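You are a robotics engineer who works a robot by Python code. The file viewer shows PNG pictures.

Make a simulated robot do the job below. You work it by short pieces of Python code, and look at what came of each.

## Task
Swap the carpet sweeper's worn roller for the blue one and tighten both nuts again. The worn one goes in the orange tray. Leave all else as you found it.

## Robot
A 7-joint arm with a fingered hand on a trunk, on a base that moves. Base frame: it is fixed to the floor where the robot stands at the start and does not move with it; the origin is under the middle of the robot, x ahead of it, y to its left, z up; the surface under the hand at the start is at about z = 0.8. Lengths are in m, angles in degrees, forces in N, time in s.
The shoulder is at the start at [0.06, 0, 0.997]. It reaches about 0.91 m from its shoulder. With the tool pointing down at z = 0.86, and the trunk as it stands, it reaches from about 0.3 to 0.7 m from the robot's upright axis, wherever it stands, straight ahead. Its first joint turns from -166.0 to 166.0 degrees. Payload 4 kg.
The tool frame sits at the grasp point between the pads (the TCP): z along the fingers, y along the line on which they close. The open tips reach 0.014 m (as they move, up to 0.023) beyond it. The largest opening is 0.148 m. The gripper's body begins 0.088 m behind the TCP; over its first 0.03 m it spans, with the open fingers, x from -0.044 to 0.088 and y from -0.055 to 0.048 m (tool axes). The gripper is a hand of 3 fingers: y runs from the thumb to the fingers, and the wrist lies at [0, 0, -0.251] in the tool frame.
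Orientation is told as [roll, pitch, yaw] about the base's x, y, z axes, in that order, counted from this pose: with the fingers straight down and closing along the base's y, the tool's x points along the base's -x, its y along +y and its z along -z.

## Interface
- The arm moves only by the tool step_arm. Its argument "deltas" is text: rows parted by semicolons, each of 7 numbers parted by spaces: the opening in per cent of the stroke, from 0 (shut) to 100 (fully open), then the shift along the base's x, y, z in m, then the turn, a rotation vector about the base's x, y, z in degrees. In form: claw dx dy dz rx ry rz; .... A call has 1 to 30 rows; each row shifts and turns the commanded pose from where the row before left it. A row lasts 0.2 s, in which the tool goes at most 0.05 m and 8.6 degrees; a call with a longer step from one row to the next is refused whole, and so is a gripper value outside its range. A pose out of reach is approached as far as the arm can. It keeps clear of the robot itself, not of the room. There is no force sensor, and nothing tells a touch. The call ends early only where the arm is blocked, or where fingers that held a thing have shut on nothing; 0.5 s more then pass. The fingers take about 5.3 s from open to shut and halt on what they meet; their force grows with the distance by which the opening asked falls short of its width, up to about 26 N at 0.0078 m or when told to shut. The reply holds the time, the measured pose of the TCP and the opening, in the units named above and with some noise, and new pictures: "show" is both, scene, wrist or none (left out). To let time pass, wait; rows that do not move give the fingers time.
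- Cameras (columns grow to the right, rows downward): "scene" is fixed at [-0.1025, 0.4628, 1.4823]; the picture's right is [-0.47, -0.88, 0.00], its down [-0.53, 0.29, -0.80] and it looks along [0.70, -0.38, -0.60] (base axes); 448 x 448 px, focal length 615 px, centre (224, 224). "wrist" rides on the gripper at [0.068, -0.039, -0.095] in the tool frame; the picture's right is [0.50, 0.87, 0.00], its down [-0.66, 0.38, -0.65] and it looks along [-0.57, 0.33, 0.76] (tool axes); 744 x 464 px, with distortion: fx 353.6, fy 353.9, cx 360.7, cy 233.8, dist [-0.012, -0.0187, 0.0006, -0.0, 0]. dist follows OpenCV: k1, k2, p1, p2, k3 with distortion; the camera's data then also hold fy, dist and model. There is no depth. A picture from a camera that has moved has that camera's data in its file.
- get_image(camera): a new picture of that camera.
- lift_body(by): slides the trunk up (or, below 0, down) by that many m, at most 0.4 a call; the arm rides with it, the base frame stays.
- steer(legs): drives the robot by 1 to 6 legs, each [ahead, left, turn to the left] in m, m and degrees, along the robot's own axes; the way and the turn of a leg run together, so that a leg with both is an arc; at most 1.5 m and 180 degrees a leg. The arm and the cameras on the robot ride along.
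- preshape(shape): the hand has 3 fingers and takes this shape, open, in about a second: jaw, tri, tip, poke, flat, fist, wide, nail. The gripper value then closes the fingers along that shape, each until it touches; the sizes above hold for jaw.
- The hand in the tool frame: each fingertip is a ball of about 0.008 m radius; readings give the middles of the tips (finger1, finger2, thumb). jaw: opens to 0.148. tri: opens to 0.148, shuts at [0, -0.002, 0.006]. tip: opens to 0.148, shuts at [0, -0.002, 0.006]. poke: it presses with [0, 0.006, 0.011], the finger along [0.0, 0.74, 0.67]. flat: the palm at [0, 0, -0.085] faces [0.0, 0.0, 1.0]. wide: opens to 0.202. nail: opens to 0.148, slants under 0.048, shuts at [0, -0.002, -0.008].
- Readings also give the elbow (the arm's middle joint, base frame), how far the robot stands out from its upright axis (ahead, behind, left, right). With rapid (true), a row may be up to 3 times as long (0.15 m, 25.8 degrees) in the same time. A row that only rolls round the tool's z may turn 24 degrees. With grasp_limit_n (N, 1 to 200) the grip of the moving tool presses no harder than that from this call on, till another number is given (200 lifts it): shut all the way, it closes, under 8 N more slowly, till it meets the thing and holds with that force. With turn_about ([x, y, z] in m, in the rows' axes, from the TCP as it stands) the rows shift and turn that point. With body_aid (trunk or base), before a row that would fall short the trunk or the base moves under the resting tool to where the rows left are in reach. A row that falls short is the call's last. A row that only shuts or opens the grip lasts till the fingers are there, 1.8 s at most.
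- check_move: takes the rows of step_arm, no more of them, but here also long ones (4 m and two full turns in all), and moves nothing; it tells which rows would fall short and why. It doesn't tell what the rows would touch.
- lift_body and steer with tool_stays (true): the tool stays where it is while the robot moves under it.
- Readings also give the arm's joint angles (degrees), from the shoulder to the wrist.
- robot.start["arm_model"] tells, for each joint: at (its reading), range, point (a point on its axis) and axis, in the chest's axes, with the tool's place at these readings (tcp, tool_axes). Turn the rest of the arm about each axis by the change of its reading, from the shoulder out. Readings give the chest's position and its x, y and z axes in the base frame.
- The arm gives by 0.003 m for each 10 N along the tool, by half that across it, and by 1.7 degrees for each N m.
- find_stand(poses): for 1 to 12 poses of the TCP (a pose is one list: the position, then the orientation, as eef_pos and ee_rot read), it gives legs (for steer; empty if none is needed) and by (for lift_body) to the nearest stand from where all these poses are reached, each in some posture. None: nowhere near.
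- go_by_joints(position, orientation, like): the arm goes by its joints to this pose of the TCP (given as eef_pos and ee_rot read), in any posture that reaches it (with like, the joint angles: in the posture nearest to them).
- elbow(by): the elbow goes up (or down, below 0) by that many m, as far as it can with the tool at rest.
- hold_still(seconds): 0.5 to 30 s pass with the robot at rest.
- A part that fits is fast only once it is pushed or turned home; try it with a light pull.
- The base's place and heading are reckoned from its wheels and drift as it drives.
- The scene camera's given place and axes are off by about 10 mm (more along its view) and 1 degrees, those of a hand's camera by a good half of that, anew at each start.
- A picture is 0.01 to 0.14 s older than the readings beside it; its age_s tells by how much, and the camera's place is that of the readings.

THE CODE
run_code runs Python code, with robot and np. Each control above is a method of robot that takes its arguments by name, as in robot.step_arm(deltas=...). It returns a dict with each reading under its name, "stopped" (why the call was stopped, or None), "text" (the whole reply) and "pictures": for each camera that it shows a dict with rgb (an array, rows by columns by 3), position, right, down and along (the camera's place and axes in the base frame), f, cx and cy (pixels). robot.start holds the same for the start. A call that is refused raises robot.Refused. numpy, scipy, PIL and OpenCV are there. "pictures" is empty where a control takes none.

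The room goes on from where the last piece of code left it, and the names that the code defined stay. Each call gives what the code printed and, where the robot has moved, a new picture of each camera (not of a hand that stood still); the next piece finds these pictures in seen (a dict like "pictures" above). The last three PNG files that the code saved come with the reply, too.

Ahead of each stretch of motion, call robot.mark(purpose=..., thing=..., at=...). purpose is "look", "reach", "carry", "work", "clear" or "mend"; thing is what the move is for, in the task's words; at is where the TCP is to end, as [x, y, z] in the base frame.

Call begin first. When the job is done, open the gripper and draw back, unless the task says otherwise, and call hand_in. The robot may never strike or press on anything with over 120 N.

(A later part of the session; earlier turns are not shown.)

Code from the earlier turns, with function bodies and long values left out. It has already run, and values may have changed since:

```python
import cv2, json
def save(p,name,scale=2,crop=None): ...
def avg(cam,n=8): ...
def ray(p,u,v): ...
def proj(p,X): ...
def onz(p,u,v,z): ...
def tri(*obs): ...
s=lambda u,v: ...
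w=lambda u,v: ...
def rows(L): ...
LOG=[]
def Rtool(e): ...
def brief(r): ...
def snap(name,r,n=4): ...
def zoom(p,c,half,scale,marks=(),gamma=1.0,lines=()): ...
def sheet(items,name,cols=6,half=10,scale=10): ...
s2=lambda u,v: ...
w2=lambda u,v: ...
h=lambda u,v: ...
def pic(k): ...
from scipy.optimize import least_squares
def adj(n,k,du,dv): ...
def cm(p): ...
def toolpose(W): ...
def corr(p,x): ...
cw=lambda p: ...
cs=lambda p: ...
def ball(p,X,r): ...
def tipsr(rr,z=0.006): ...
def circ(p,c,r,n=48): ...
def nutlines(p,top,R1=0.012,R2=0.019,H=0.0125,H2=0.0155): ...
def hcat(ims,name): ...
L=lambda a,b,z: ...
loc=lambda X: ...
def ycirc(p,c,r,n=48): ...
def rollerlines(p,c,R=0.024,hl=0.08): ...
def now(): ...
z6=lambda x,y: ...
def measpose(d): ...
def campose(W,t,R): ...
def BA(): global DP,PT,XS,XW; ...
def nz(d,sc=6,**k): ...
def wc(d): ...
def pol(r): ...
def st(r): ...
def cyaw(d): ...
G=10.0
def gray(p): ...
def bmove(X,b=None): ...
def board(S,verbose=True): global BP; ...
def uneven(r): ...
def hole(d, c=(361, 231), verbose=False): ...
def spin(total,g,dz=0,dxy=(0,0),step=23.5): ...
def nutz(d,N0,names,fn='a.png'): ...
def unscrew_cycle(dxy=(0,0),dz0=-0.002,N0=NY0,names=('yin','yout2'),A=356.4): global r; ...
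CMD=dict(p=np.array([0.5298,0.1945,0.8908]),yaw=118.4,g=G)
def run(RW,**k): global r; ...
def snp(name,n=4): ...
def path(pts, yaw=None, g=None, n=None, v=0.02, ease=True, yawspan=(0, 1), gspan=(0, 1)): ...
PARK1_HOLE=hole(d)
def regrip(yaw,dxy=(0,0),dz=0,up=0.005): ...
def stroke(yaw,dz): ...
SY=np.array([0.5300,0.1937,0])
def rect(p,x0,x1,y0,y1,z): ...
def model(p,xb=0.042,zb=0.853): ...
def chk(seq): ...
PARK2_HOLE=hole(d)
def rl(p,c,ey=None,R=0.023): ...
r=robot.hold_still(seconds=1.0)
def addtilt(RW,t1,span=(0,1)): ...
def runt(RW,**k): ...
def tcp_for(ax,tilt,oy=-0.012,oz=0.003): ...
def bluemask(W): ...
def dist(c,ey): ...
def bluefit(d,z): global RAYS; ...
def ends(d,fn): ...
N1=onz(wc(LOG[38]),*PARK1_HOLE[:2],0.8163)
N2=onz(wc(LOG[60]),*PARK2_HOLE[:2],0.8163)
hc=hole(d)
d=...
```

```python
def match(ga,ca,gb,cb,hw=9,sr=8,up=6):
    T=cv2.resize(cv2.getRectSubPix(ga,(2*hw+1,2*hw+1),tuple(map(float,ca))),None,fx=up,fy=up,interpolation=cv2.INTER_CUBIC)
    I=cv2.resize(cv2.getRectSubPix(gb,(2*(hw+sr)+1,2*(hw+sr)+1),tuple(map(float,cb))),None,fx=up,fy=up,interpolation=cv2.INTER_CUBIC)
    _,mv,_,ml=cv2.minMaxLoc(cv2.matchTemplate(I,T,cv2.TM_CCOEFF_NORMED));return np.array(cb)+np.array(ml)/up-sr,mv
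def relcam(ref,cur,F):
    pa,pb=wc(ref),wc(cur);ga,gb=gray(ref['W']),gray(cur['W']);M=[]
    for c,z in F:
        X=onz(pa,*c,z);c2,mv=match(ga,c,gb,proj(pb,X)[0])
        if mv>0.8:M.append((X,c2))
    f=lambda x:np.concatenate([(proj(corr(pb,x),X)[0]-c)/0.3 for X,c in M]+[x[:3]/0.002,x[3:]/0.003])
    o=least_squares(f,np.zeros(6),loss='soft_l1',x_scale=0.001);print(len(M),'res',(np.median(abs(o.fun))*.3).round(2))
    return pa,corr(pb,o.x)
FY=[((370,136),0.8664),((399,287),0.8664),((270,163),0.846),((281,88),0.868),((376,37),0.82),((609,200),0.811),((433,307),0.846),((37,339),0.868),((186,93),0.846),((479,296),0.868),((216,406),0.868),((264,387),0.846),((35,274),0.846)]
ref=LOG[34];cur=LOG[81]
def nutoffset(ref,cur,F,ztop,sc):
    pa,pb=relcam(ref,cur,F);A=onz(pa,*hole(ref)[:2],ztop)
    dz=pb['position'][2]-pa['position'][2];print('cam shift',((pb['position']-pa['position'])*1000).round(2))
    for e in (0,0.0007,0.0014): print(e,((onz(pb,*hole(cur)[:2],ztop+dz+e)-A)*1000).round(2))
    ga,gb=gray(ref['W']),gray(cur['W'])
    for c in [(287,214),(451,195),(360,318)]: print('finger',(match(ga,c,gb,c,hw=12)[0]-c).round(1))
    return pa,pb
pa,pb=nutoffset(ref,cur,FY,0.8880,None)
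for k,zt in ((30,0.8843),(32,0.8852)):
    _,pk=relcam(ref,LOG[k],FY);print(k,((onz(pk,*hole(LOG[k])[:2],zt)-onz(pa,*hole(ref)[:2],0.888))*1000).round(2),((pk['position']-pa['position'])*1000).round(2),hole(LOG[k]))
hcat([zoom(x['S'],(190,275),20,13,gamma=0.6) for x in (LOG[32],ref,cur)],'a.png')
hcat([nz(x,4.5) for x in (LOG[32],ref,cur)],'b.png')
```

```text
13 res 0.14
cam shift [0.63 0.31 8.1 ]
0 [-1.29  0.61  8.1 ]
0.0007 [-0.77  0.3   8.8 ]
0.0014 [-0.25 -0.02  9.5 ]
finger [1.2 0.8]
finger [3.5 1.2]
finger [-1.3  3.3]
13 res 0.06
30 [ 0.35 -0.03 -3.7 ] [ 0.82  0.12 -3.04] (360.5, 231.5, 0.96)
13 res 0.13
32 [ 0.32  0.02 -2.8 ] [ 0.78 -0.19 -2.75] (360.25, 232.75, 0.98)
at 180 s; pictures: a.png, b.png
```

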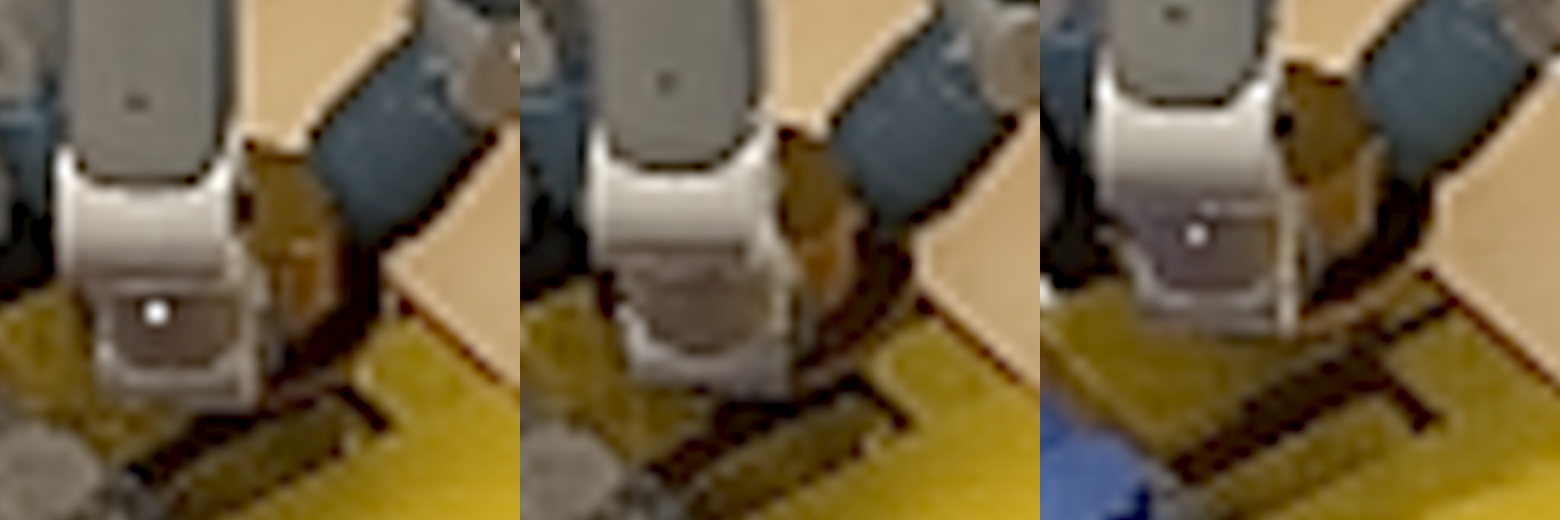

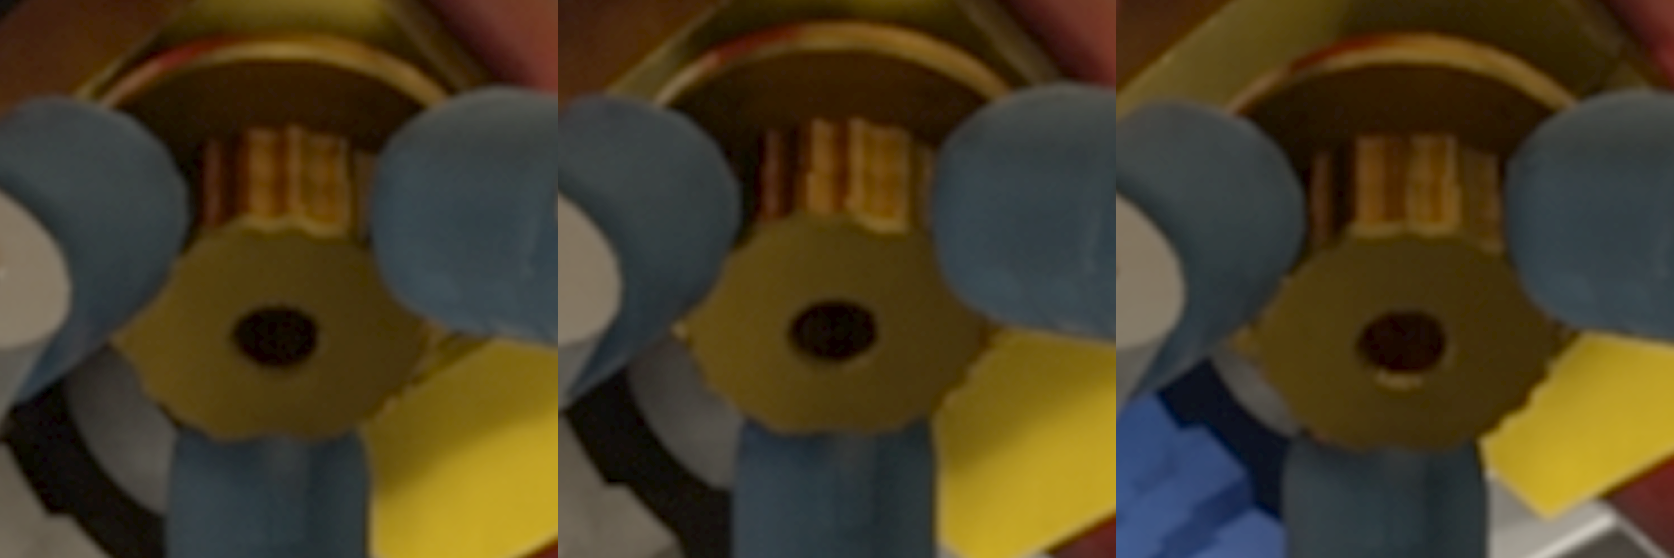

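```python
run([[G,0.0011,-0.0003,-0.001,0,0,0],[G,0,0,-0.002,0,0,0]])
d=snp('g');print(hole(d));pa,pb=nutoffset(ref,d,FY,0.8880,None)
```

```text
None t 180.7 [0.5324, 0.193, 0.8958] [0.2, -0.1, 118.3] w 0.022 rad [18.8 17.  17.2] lag [0.6 0.4 0.2] z [4.9 4.9 6.1] j 18.4 68.7 -153.6
   cmd [0.5311 0.1934 0.897 ] 118.4
   # 82 meas-cmd [ 0.8  0.1 -0.7]
(362.75, 234.0, 0.98)
13 res 0.12
cam shift [ 2.38 -0.37  5.13]
0 [ 0.39 -0.2   5.13]
0.0007 [ 0.91 -0.51  5.83]
0.0014 [ 1.43 -0.83  6.53]
finger [1.2 0.8]
finger [3.5 1. ]
finger [-1.7  3.5]
at 181 s; pictures: scene, wrist
```

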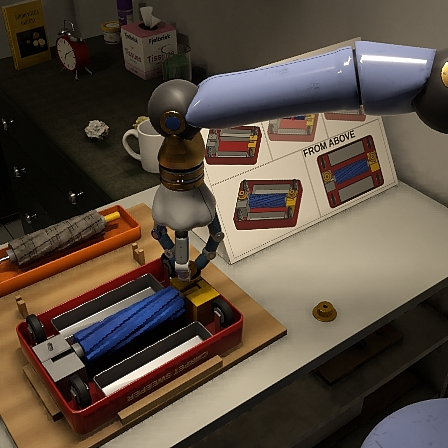

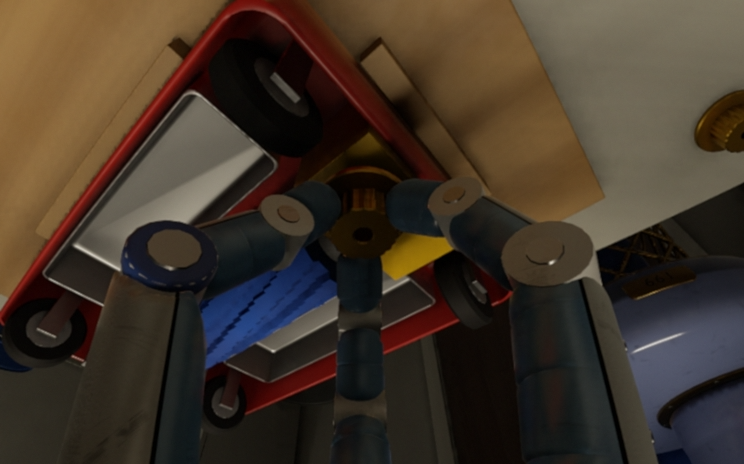

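```python
run([[G,-0.0002,0.0002,-0.002,0,0,0],[G,0,0,-0.002,0,0,0],[G,0,0,-0.002,0,0,0],[G,0,0,-0.0022,0,0,0]])
d=snp('g');print(hole(d));pa,pb=nutoffset(ref,d,FY,0.8880,None)
hcat([zoom(x['S'],(190,275),20,13,gamma=0.6) for x in (LOG[32],LOG[-2],d)],'a.png')
hcat([nz(x,4.5) for x in (LOG[32],LOG[-2],d)],'b.png')
```

```text
None t 181.8 [0.5317, 0.1929, 0.8887] [0.2, -0.1, 118.3] w 0.022 rad [18.8 18.2 17.1] lag [ 0.6  0.8 -0.6] z [4.9 4.5 4.8] j 18.3 68.2 -153.2
   cmd [0.5309 0.1936 0.8888] 118.4
   # 83 meas-cmd [0.6 0.2 0.2]
(363.25, 234.75, 0.97)
13 res 0.25
cam shift [ 2.26  0.4  -2.13]
0 [-0.12  0.41 -2.13]
0.0007 [ 0.4   0.1  -1.43]
0.0014 [ 0.93 -0.21 -0.73]
finger [1.7 1.2]
finger [3.5 1.3]
finger [-1.2  3.7]
at 182 s; pictures: scene, wrist, a.png, b.png
```

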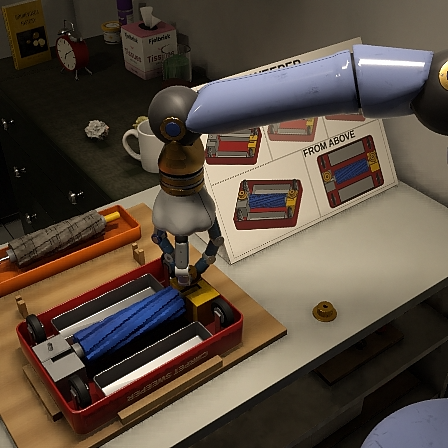

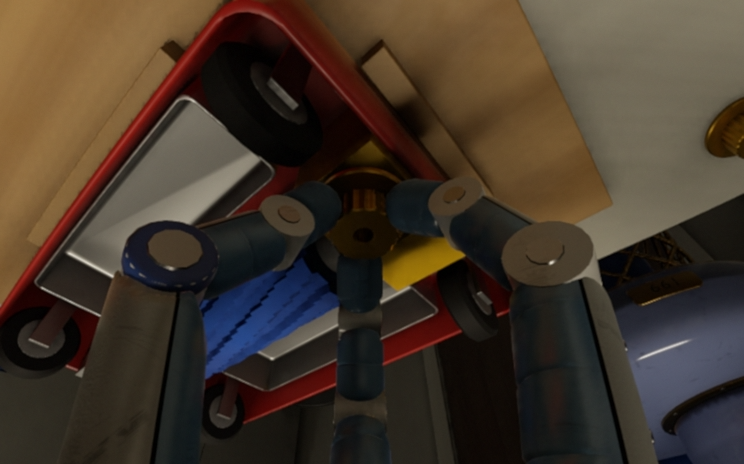

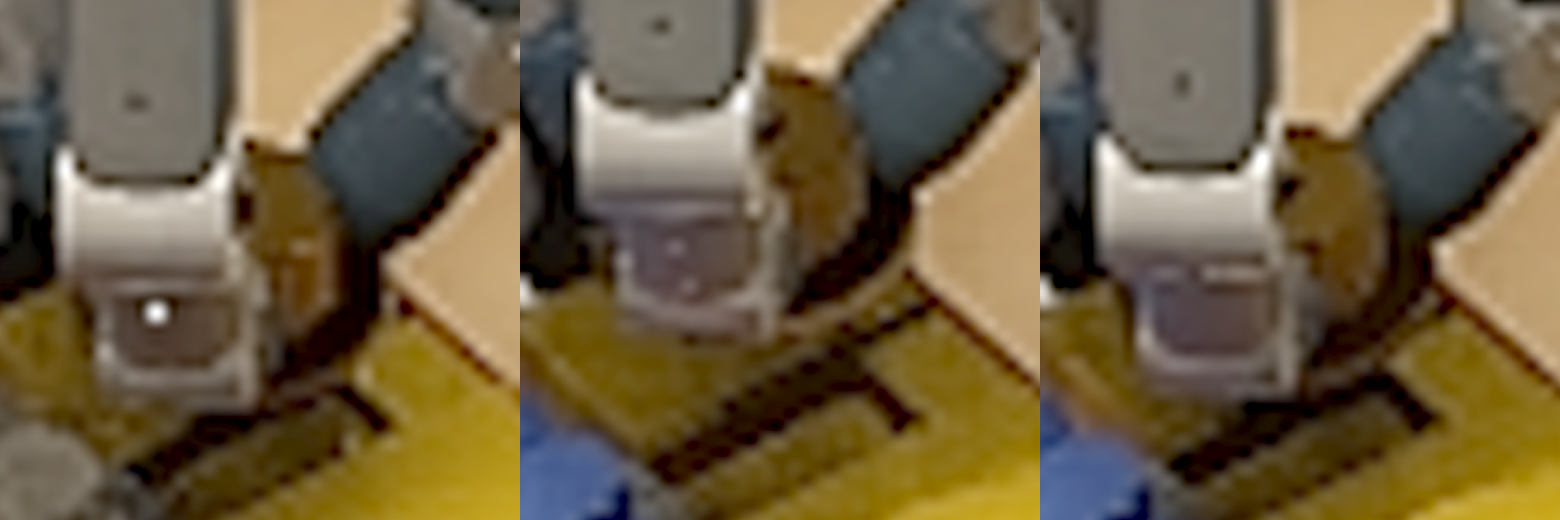

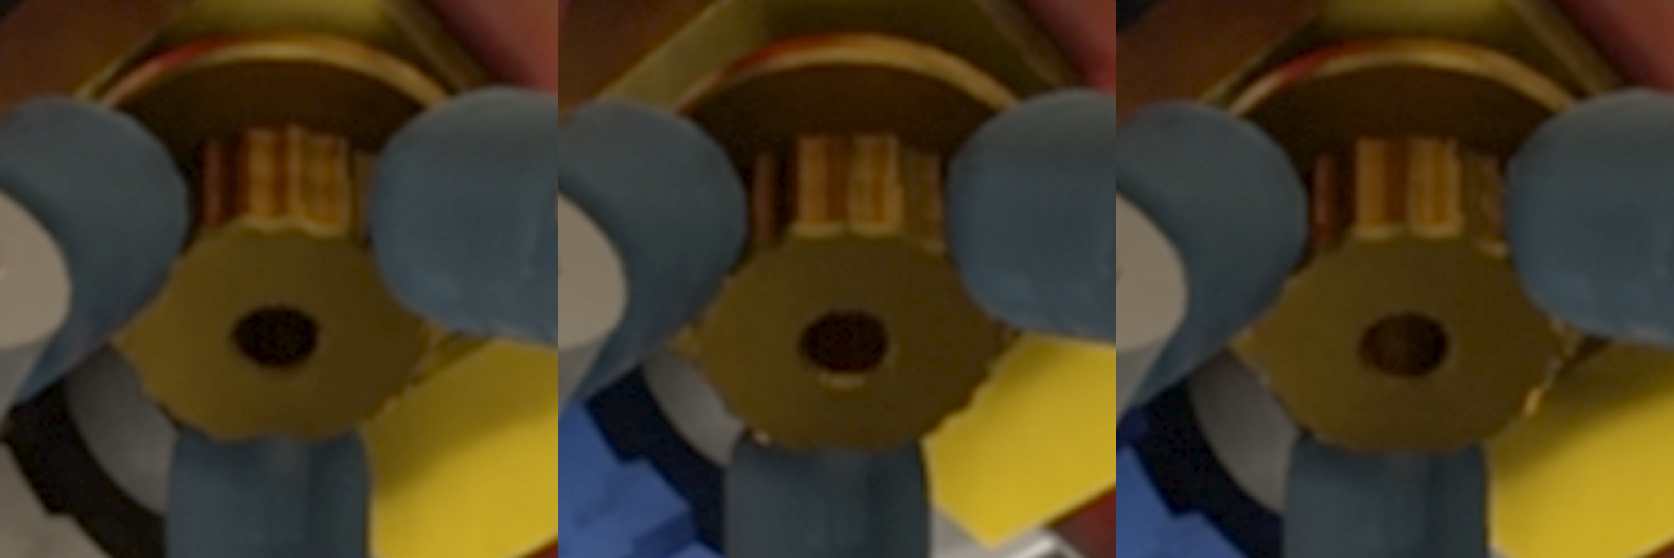

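```python
robot.mark(purpose='work',thing='nut on the yellow block',at=[SY[0],SY[1],0.8845])
run(spin(-96,G,-0.0008,dxy=(-0.0008,0),step=12));d=snp('g');print(hole(d))
if not uneven(r):
    run(spin(-260.4,G,-0.0007));d=snp('g');print(hole(d));board(d['S'])
STUDY=onz(pa,*hole(ref)[:2],0.888)+[0.00033,0,0]
def height(ref,cur,F,stud):
    _,pb=relcam(ref,cur,F);hc=hole(cur)[:2]
    zs=np.linspace(0.878,0.90,441);pr=proj(pb,[[stud[0],stud[1],z] for z in zs]);k=np.argmin(abs(pr[:,1]-hc[1]));print('   nut top',zs[k].round(5),'du',(hc[0]-pr[k,0]).round(1));return zs[k]
for k in (19,25,30,32,83,len(LOG)-1): print(k,end=' ');height(ref,LOG[k],FY,STUDY)
hcat([nz(x,4.5) for x in LOG[-3:]],'b.png')
```

```text
None t 184.0 [0.5316, 0.1936, 0.8864] [0.0, 0.1, 21.8] w 0.0215 rad [18.2 17.  16.8] lag [-0.5  1.   0.2] z [5.2 5.5 6.6] j 10.1 49.5 -66.3
   cmd [0.5301 0.1936 0.888 ] 22.4
   # 84 meas-cmd [ 1.9 -0.1 -1. ]
(361.75, 233.75, 0.95)
None t 186.9 [0.5304, 0.1921, 0.8873] [0.1, -0.1, 121.9] w 0.0215 rad [18.2 17.  16.8] lag [-0.5  1.   0.2] z [5.2 5.5 6.6] j -26.8 -6.5 167.4
   cmd [0.5301 0.1936 0.8873] -238.0
   # 85 meas-cmd [ 0.6 -0.2 -0.3]
(361.75, 234.0, 0.96)
board 17 [0.0126 0.0071] 1.39 res 0.12 0.75 nutY [0.5292 0.1927 0.8822]
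19 12 res 0.18
   nut top 0.8825 du -0.2
25 12 res 0.14
   nut top 0.88355 du 0.4
30 13 res 0.06
   nut top 0.88425 du 0.1
32 13 res 0.13
   nut top 0.8852 du -0.0
83 13 res 0.25
   nut top 0.88655 du -0.4
85 12 res 0.37
   nut top 0.8856 du 1.7
at 187 s; pictures: scene, wrist, b.png
```

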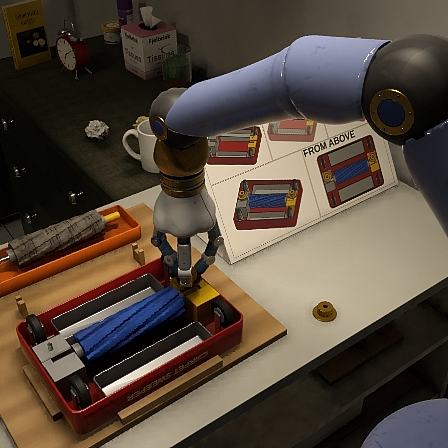

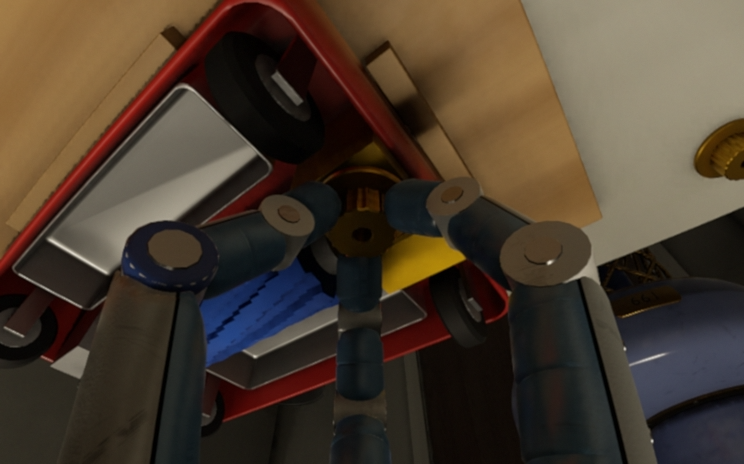

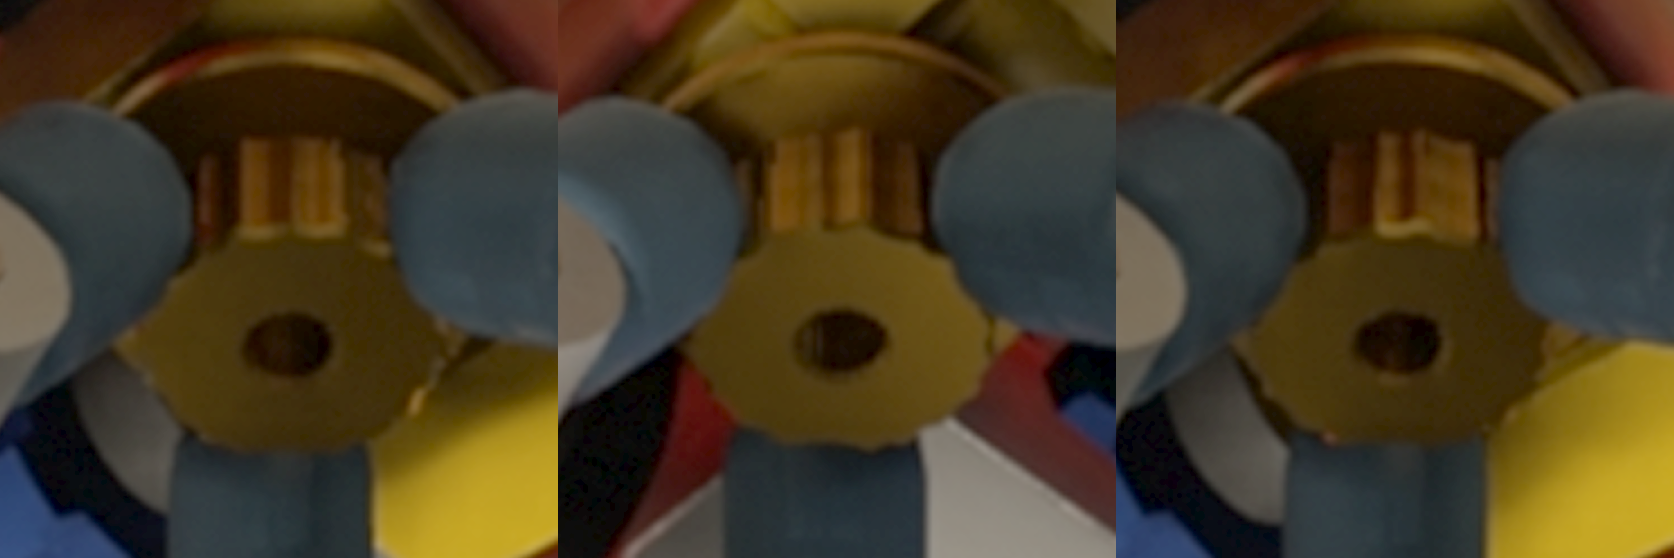

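```python
ds=[]
for k in range(2):
    ds.append(regrip(118.4,(-0.0004,0.0001) if k==0 else (0,0),dz=0.0003 if k==0 else 0,up=0.004));height(ref,ds[-1],FY,STUDY)
    if uneven(r) or r['stopped']: break
    ds.append(stroke(-238,-0.001));height(ref,ds[-1],FY,STUDY)
    if uneven(r) or r['stopped']: break
hcat([nz(d,3.5) for d in ds],'a.png');board(LOG[-1]['S'])
```

```text
None t 192.8 [0.5311, 0.1929, 0.8861] [0.3, -0.1, 117.9] w 0.0221 rad [19.8 19.2 18.6] lag [ 0.2 -0.   0.5] z [6.  6.3 4.9] j 18.7 68.7 -152.5
   cmd [0.5297 0.1937 0.8876] 118.4
   # 86 meas-cmd [ 0.2 -0.3 -1.8]
   hole (359.5, 235.0, 0.98)
13 res 0.29
   nut top 0.8853 du 0.2
None t 196.4 [0.5311, 0.1925, 0.8851] [0.2, -0.1, 121.5] w 0.0213 rad [19.5 19.2 18.6] lag [-0.4 -0.   0.5] z [7.4 6.3 4.9] j -27.0 -6.8 167.7
   cmd [0.5297 0.1937 0.8865] -238.0
   # 87 meas-cmd [ 1.  -0.4 -1.2]
   hole (360.25, 234.75, 0.96)
12 res 0.23
   nut top 0.88445 du 0.4
None t 202.5 [0.5316, 0.1928, 0.8846] [0.2, -0.2, 118.3] w 0.0232 rad [19.7 20.7 17.6] lag [-0.2 -0.3 -0.1] z [6.8 6.1 5.5] j 18.4 68.2 -153.0
   cmd [0.5297 0.1937 0.8865] 118.4
   # 88 meas-cmd [ 1.9 -0.4 -1.8]
   hole (361.75, 236.25, 0.99)
13 res 0.36
   nut top 0.88455 du 1.4
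None t 206.1 [0.5299, 0.1922, 0.884] [0.1, 0.0, 121.5] w 0.0238 rad [19.7 20.1 17.6] lag [-0.2  1.3 -0.1] z [6.8 6.2 5.5] j -27.9 -7.9 167.4
   cmd [0.5297 0.1937 0.8855] -238.0
   # 89 meas-cmd [ 0.4 -0.7 -1.2]
   hole (360.5, 235.75, 0.96)
12 res 0.21
   nut top 0.8833 du 0.2
board 17 [0.0128 0.0072] 1.43 res 0.12 0.83 nutY [0.5294 0.1928 0.8822]
at 206 s; pictures: scene, wrist, a.png
```

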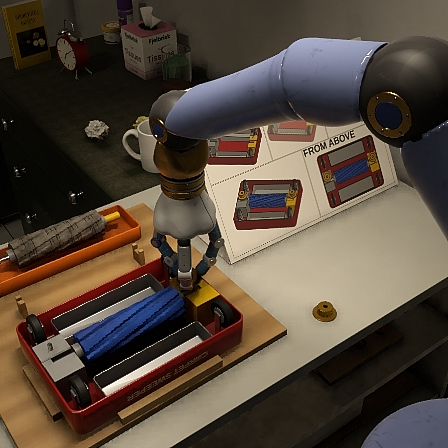

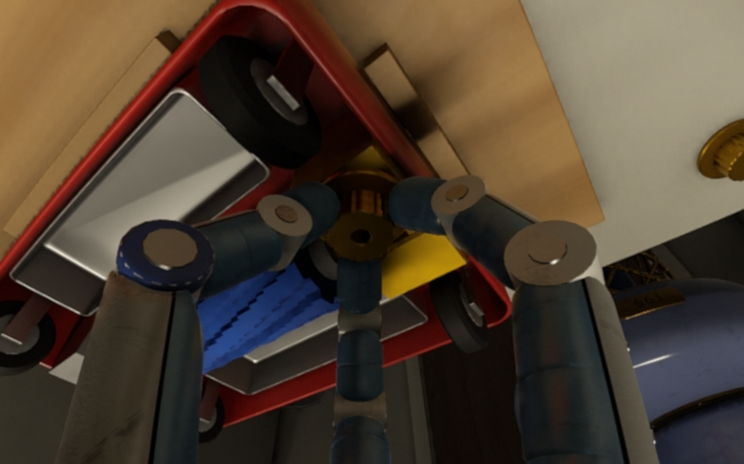

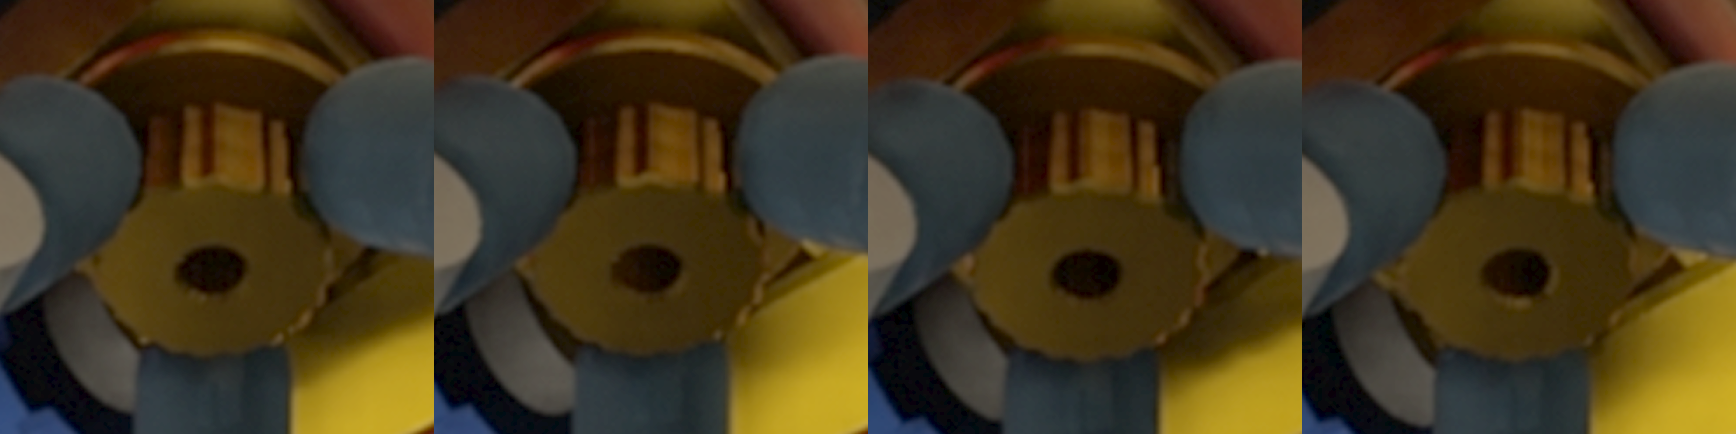

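```python
ds=[regrip(118.4,(-0.0002,0.0003),dz=0.0014,up=0.005)];height(ref,ds[-1],FY,STUDY)
if not(uneven(r) or r['stopped']):
    ds.append(stroke(-228,-0.001))
    run([[G,0,0,0,0,0,-10]]);ds.append(snp('g'));print(hole(ds[-1]));height(ref,ds[-1],FY,STUDY)
hcat([nz(d,4.5) for d in ds],'a.png');board(LOG[-1]['S'])
```

```text
None t 211.9 [0.5309, 0.1936, 0.8843] [0.4, 0.0, 118.1] w 0.0232 rad [20.5 19.6 17.6] lag [-0.2  1.2 -0.1] z [5.6 5.8 5.5] j 18.1 67.8 -152.9
   cmd [0.5295 0.194  0.8869] 118.4
   # 90 meas-cmd [ 1.6  0.4 -2.1]
   hole (362.25, 234.25, 0.97)
13 res 0.26
   nut top 0.8834 du 0.2
None t 215.7 [0.5312, 0.1949, 0.8838] [0.1, 0.1, 131.8] w 0.0241 rad [20.5 19.6 17.6] lag [-0.2  1.2 -0.1] z [5.6 5.8 5.5] j -27.5 -7.2 157.6
   cmd [0.5295 0.194  0.8858] -228.0
   # 91 meas-cmd [ 1.1  0.6 -1.7]
   hole (362.0, 233.75, 0.84)
None t 216.6 [0.5313, 0.1947, 0.8839] [0.3, 0.0, 121.7] w 0.0238 rad [20.5 20.1 17.6] lag [-0.2 -0.4 -0.1] z [5.6 6.2 5.5] j -29.0 -9.5 166.5
   cmd [0.5295 0.194  0.8858] -238.0
   # 92 meas-cmd [ 1.1  1.  -1.8]
(361.75, 233.75, 0.94)
12 res 0.17
   nut top 0.88255 du 0.1
board 17 [0.0127 0.0072] 1.41 res 0.12 0.84 nutY [0.5293 0.1928 0.8822]
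at 217 s; pictures: scene, wrist, a.png
```

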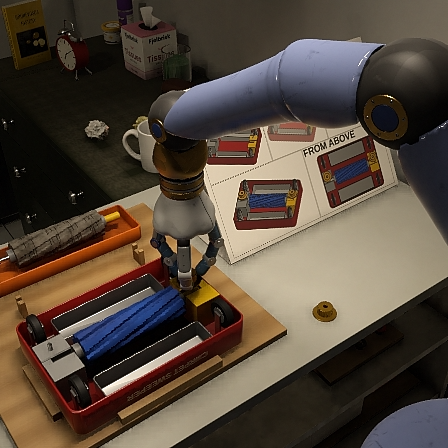

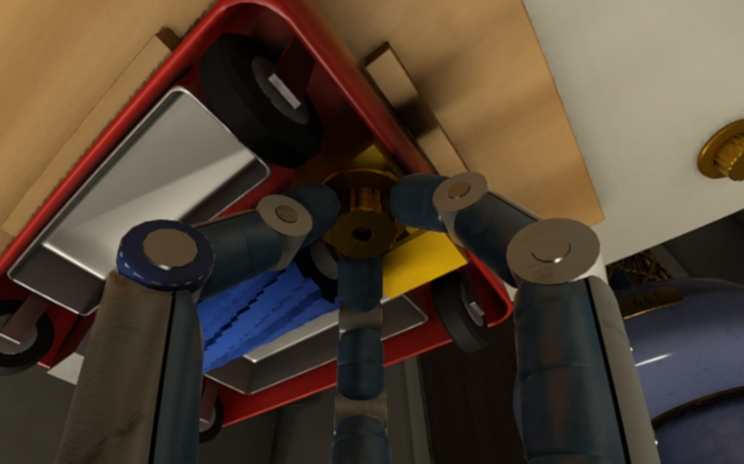

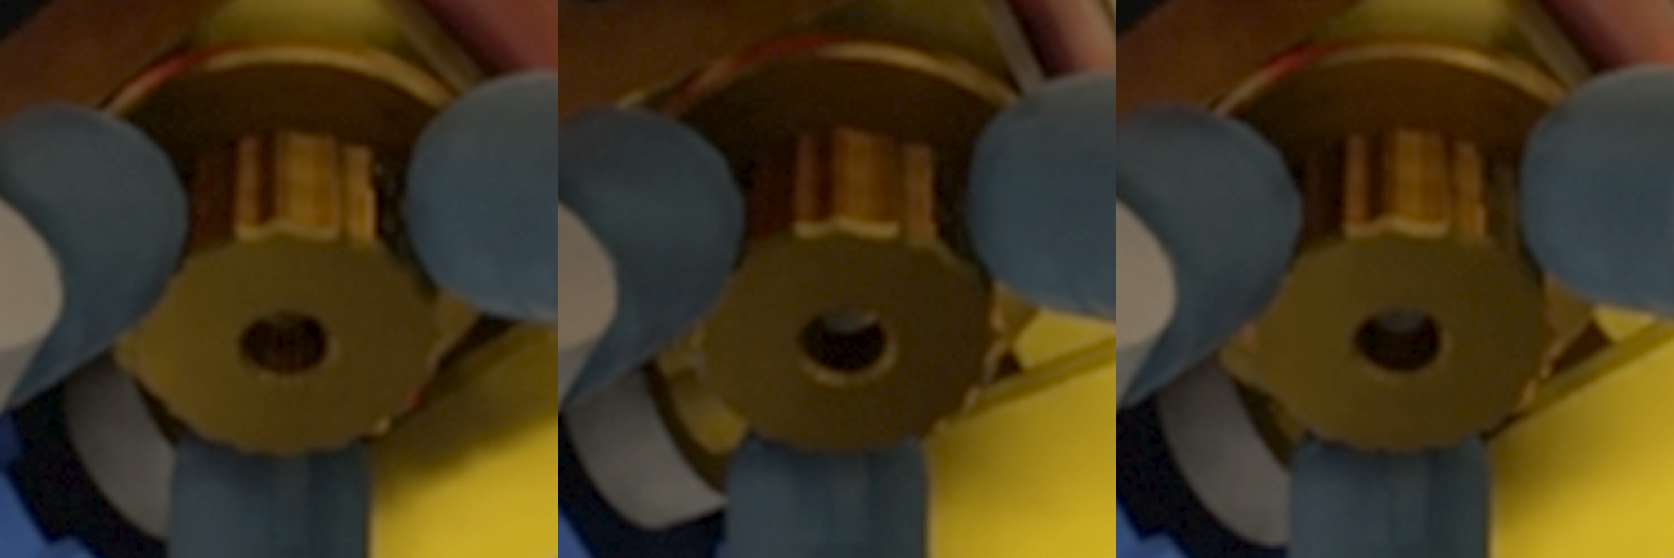

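```python
def lagpx(a,b):
    ga,gb=gray(a['W']),gray(b['W'])
    return [(match(ga,c,gb,c,hw=12,sr=14)[0]-c).round(1) for c in [(287,214),(452,195),(360,318)]]
d0=regrip(-20,(-0.0005,-0.0004),dz=0.0005,up=0.005)
ds=[d0]
if not uneven(r):
    for i in range(5):
        run([[G,0,0,-0.00003,0,0,-8]]*2,grasp_limit_n=10);ds.append(snp('g'));lg=lagpx(d0,ds[-1]);print('   ',hole(ds[-1]),lg)
        if lg[2][0]>3 or uneven(r): break
hcat([nz(d,4.5) for d in ds[:3]],'a.png')
if len(ds)>3: hcat([nz(d,4.5) for d in ds[3:]],'b.png')
board(LOG[-1]['S'])
```

```text
None t 221.1 [0.5307, 0.1944, 0.8839] [0.2, -0.3, -20.2] w 0.0225 rad [19.2 21.1 18.1] lag [-1.   0.2  0.3] z [7.4 5.5 6.2] j 3.6 38.2 -29.6
   cmd [0.529  0.1936 0.8863] -20.0
   # 93 meas-cmd [ 1.5  0.2 -2.5]
   hole (360.0, 236.25, 0.8)
None t 222.1 [0.5294, 0.1926, 0.884] [0.3, 0.2, -35.9] w 0.0211 rad [20.2 20.2 16.5] lag [-2.2 -2.4 -1.2] z [6.5 6.6 6.1] j 2.6 36.3 -15.2
   cmd [0.529  0.1936 0.8863] -36.0
   # 94 meas-cmd [ 1.2 -0.7 -2.1]
    (360.0, 234.5, 0.94) [array([2.2, 0.2]), array([-1.5, -4.2]), array([ 3.5, -1.7])]
board 16 [0.0128 0.0072] 1.43 res 0.11 0.82 nutY [0.5294 0.1928 0.8822]
at 222 s; pictures: scene, wrist, a.png
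```

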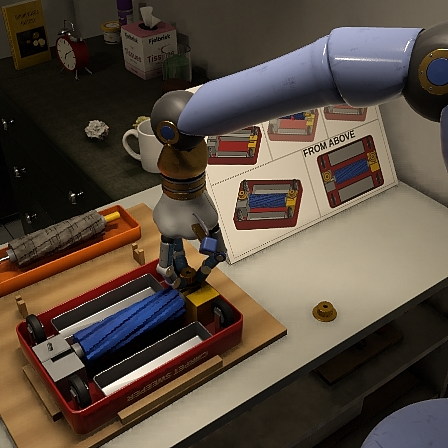

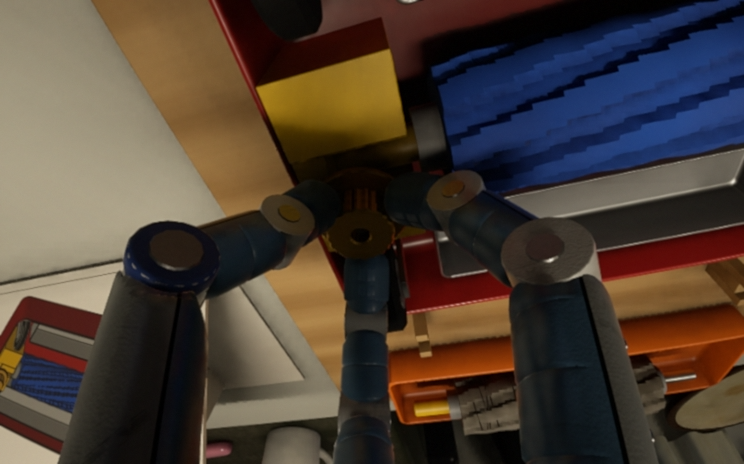

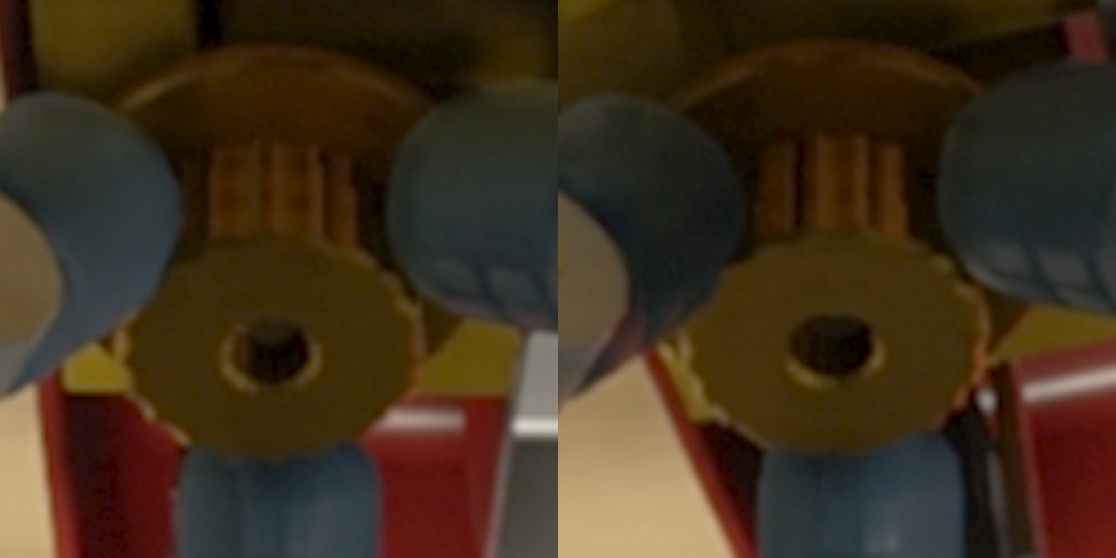

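```python
run([[G,0,0,0,0,0,0]],grasp_limit_n=22);ds=[snp('g')];print('   ',hole(ds[-1]),lagpx(d0,ds[-1]),cyaw(ds[-1]))
for i in range(2):
    P_=pol(r)
    if abs(P_[:,1]).max()>3.8 or np.ptp(P_[:,0])>5.5: break
    run([[G,0,0,0,0,0,-4]]);ds.append(snp('g'));print('   ',hole(ds[-1]),lagpx(d0,ds[-1]),cyaw(ds[-1]))
hcat([nz(d,4.5) for d in ds[:3]],'a.png');board(LOG[-1]['S'])
```

```text
None t 222.8 [0.5292, 0.1926, 0.884] [0.3, 0.0, -35.8] w 0.0209 rad [20.2 20.5 16.5] lag [-2.2 -1.8 -1.2] z [6.5 5.5 6.1] j 2.6 36.4 -15.2
   cmd [0.529  0.1936 0.8863] -36.0
   # 95 meas-cmd [ 1.  -0.7 -2.2]
    (359.75, 235.0, 0.93) [array([2.5, 0.7]), array([-1.8, -3. ]), array([ 3. , -1.3])] (array([0.5307, 0.1932, 0.8842]), array([ 3.700e-01, -2.000e-02, -3.584e+01]))
None t 224.0 [0.5292, 0.1927, 0.8839] [0.3, -0.1, -39.9] w 0.0212 rad [20.2 20.5 16.5] lag [-2.2 -1.8 -1.2] z [6.5 5.5 6.1] j 1.8 35.3 -11.4
   cmd [0.529  0.1936 0.8863] -40.0
   # 96 meas-cmd [ 0.6 -0.5 -2.2]
    (360.0, 235.25, 0.84) [array([2.2, 0.3]), array([ 7.2, -8.8]), array([ 2.5, -1.7])] (array([0.53  , 0.1935, 0.8843]), array([  0.3 ,  -0.17, -39.93]))
None t 224.5 [0.5292, 0.1927, 0.8839] [0.5, -0.1, -43.6] w 0.0215 rad [20.2 20.  16.5] lag [-2.2 -2.  -1.2] z [6.5 6.1 6.1] j 1.3 34.4 -8.2
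   cmd [0.529  0.1936 0.8863] -44.0
   # 97 meas-cmd [ 0.7 -0.1 -2.9]
    (359.75, 235.0, 0.93) [array([2.2, 0.2]), array([13.5, 10.2]), array([ 2.5, -2. ])] (array([0.5302, 0.1943, 0.8829]), array([  0.4 ,  -0.11, -43.6 ]))
board 16 [0.0126 0.0072] 1.4 res 0.13 0.76 nutY [0.5293 0.1928 0.8822]
at 225 s; pictures: scene, wrist, a.png
```

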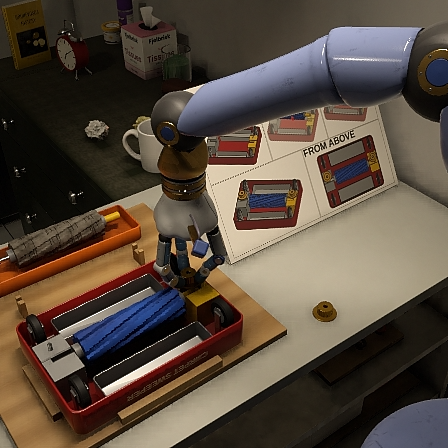

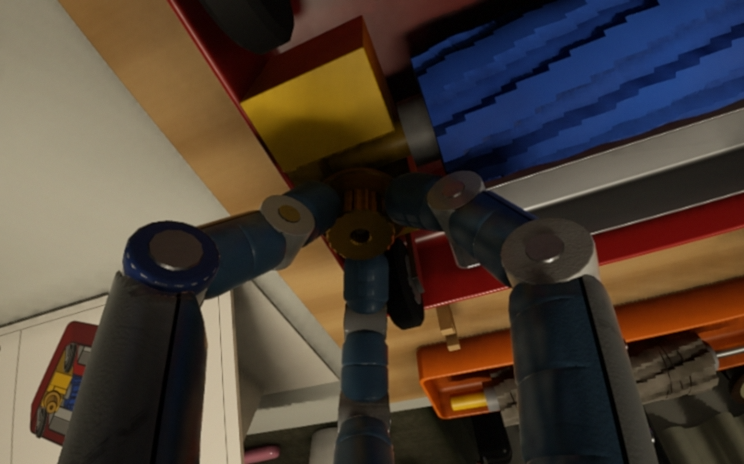

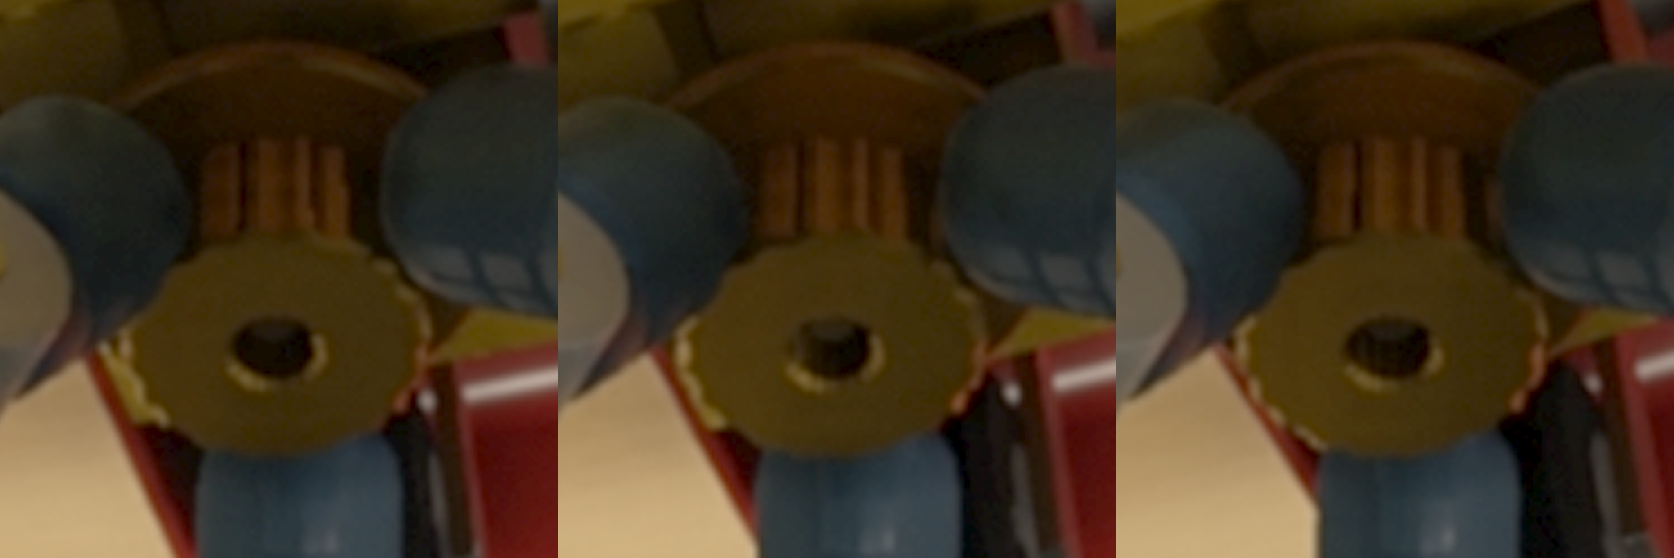

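```python
def strip(d):
    hc=hole(d);im=np.array(zoom(d['W'],(hc[0],hc[1]-35),(19,6),8)).astype(float)[...,0].mean(0)
    g=np.log(im+5);g=np.abs(np.gradient(cv2.GaussianBlur(g[None],(0,0),3)[0]));return g
def slip(a,b):
    A,B=strip(a),strip(b);best=[]
    for s_ in range(-64,65):
        x=A[max(0,-s_):len(A)-max(0,s_)];y=B[max(0,s_):len(B)-max(0,-s_)]
        best.append(np.corrcoef(x,y)[0,1])
    k=int(np.argmax(best));return round(np.degrees((k-64)/8/34.),1),round(best[k],2)
print([slip(LOG[i],LOG[i+1]) for i in (9,10,12,13,42,43,93,94,95,96)])
ds=[LOG[-1]]
for i in range(8):
    run([[G,0,0,-0.00002,0,0,-6]]);ds.append(snp('g'));sl=slip(ds[-2],ds[-1]);print('   ',hole(ds[-1]),'slip',sl,cyaw(ds[-1])[1])
    P_=pol(r)
    if abs(P_[:,1]).max()>3.6 or np.ptp(P_[:,0])>5.5 or abs(sl[0])>3: break
hcat([nz(d,4.5) for d in ds[-3:]],'a.png');board(LOG[-1]['S'])
```

```text
[(np.float64(9.5), np.float64(0.77)), (np.float64(10.1), np.float64(0.66)), (np.float64(7.4), np.float64(0.67)), (np.float64(-2.1), np.float64(0.82)), (np.float64(6.3), np.float64(0.6)), (np.float64(1.9), np.float64(0.78)), (np.float64(9.5), np.float64(0.52)), (np.float64(1.1), np.float64(0.91)), (np.float64(-0.6), np.float64(0.94)), (np.float64(0.2), np.float64(0.93))]
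None t 225.1 [0.5293, 0.1926, 0.8839] [0.6, -0.1, -49.7] w 0.0215 rad [20.2 20.  16.5] lag [-2.2 -2.  -1.2] z [6.5 6.1 6.1] j 0.3 32.9 -2.8
   cmd [0.529  0.1936 0.8863] -50.0
   # 98 meas-cmd [ 0.7 -1.  -2.3]
    (360.75, 235.0, 0.91) slip (np.float64(-1.7), np.float64(0.97)) [  0.5   -0.14 -49.69]
None t 225.7 [0.5297, 0.1922, 0.884] [0.5, 0.0, -55.5] w 0.0216 rad [20.1 19.8 16.5] lag [-3.8 -4.1 -1.2] z [6.7 6.  6.1] j -0.5 31.6 2.3
   cmd [0.529  0.1936 0.8862] -56.0
   # 99 meas-cmd [ 1.4 -1.  -1.9]
    (360.5, 234.0, 0.96) slip (np.float64(-0.8), np.float64(0.74)) [ 4.900e-01 -4.000e-02 -5.557e+01]
board 16 [0.0125 0.0072] 1.36 res 0.12 0.76 nutY [0.5291 0.1928 0.8822]
at 226 s; pictures: scene, wrist, a.png
```

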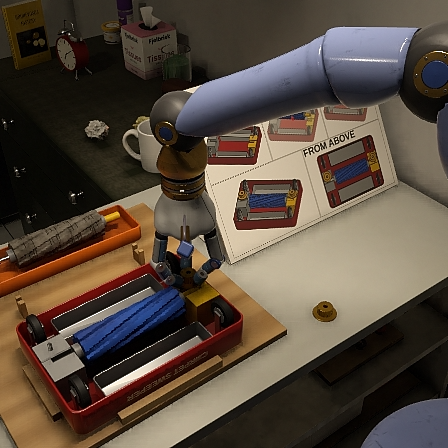

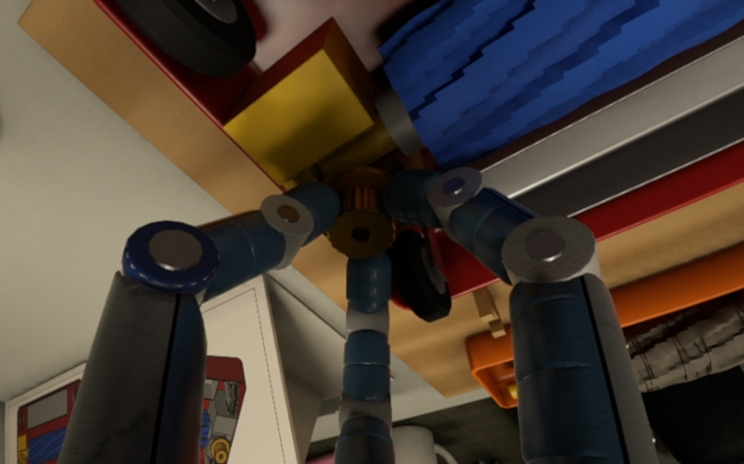

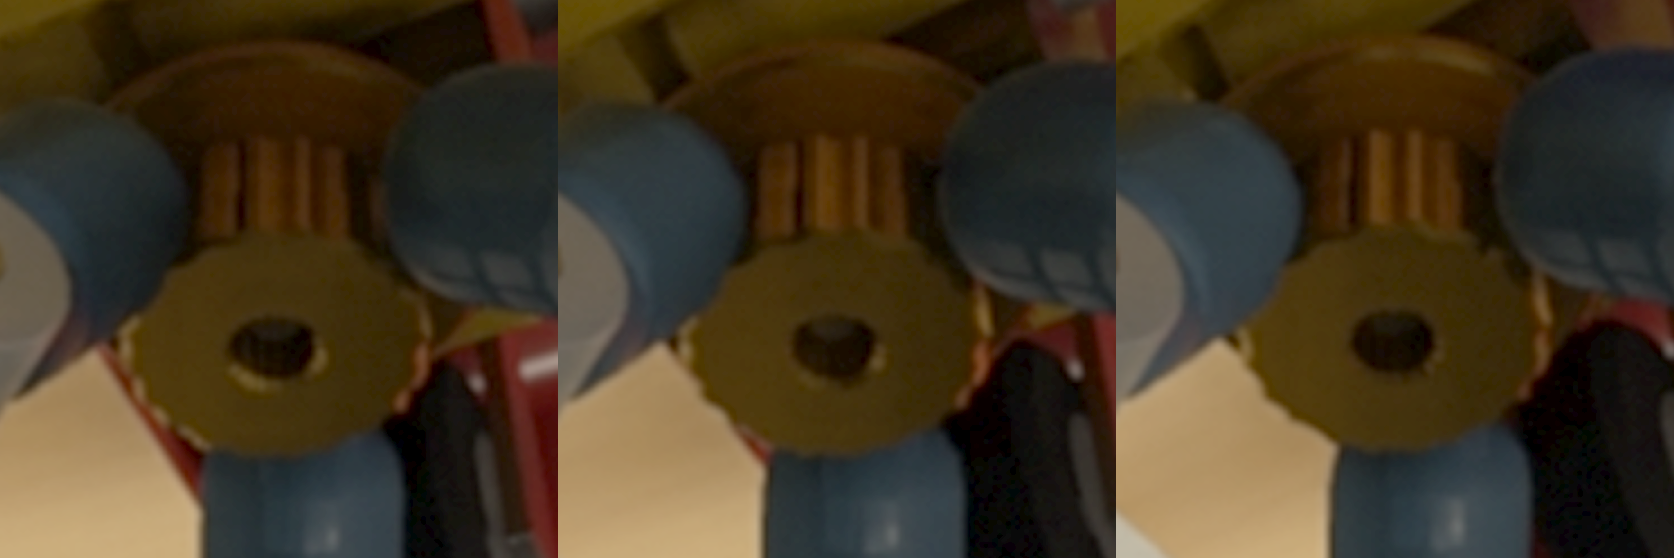

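```python
run([[24,0,0,0,0,0,0],[22,0,0.0003,0.0015,0,0,4]]);d=snp('open');print(hole(d),cyaw(d)[1])
run([[G,0,0,0,0,0,0],[G,0,0,0,0,0,0]],grasp_limit_n=24);ds=[snp('g')];print(hole(ds[-1]),cyaw(ds[-1])[1])
def tighten(n,step=5):
    for i in range(n):
        P_=pol(r)
        if abs(P_[:,1]).max()>3.9 or np.ptp(P_[:,0])>5: break
        run([[G,0,0,0,0,0,-step]]);ds.append(snp('g'));sl=slip(ds[-2],ds[-1]);print('   ',hole(ds[-1]),'slip',float(sl[0]),float(sl[1]),cyaw(ds[-1])[1])
tighten(3)
hcat([nz(d,3.5) for d in ds[-4:]],'a.png');board(LOG[-1]['S'])
```

```text
None t 227.2 [0.5292, 0.1949, 0.8834] [0.4, 0.0, -52.1] w 0.031 rad [22.9 22.  22.9] lag [ 0.2 -0.6  0.5] z [5.6 5.5 6.3] j -0.3 32.2 -0.6
   cmd [0.529  0.1939 0.8877] -52.0
   # 100 meas-cmd [ 0.5  0.9 -3.4]
(358.0, 234.25, 0.94) [  0.34  -0.08 -52.23]
None t 228.5 [0.5291, 0.1942, 0.8841] [0.4, -0.1, -52.1] w 0.022 rad [16.3 16.6 16.5] lag [ 0.5  0.  -0.2] z [5.4 4.5 4.5] j -0.3 32.2 -0.6
   cmd [0.529  0.1939 0.8877] -52.0
   # 101 meas-cmd [ 1.  -0.5 -3. ]
(359.0, 234.5, 0.89) [  0.19  -0.23 -52.11]
None t 229.7 [0.5292, 0.1937, 0.8841] [0.1, -0.2, -57.0] w 0.022 rad [16.1 16.1 16.5] lag [-1.2 -0.7 -0.2] z [3.5 5.5 4.5] j -1.0 31.0 3.6
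   cmd [0.529  0.1939 0.8877] -57.0
   # 102 meas-cmd [ 0.9 -1.1 -3.6]
    (359.75, 234.25, 0.95) slip -3.6 0.68 [  0.24  -0.15 -56.84]
None t 230.3 [0.5297, 0.1933, 0.8828] [0.1, -0.1, -61.9] w 0.0222 rad [16.1 16.3 16.5] lag [-2.5 -2.  -0.2] z [4.  5.  4.5] j -1.8 29.8 8.0
   cmd [0.529  0.1939 0.8877] -62.0
   # 103 meas-cmd [ 0.4 -0.7 -4.4]
    (360.75, 234.25, 0.89) slip -5.7 0.47 [ 6.000e-02 -5.000e-02 -6.195e+01]
None t 230.9 [0.5299, 0.1949, 0.8835] [-0.1, -0.1, -67.0] w 0.0218 rad [15.8 16.3 16.5] lag [-3.  -3.3 -0.2] z [4.6 5.7 4.5] j -2.7 28.6 12.5
   cmd [0.529  0.1939 0.8877] -67.0
   # 104 meas-cmd [ 0.8  0.4 -4.2]
    (359.0, 235.0, 0.77) slip -4.2 0.72 [-1.000e-02 -9.000e-02 -6.693e+01]
board 17 [0.012  0.0073] 1.25 res 0.17 0.58 nutY [0.5286 0.1929 0.8822]
at 231 s; pictures: scene, wrist, a.png
```

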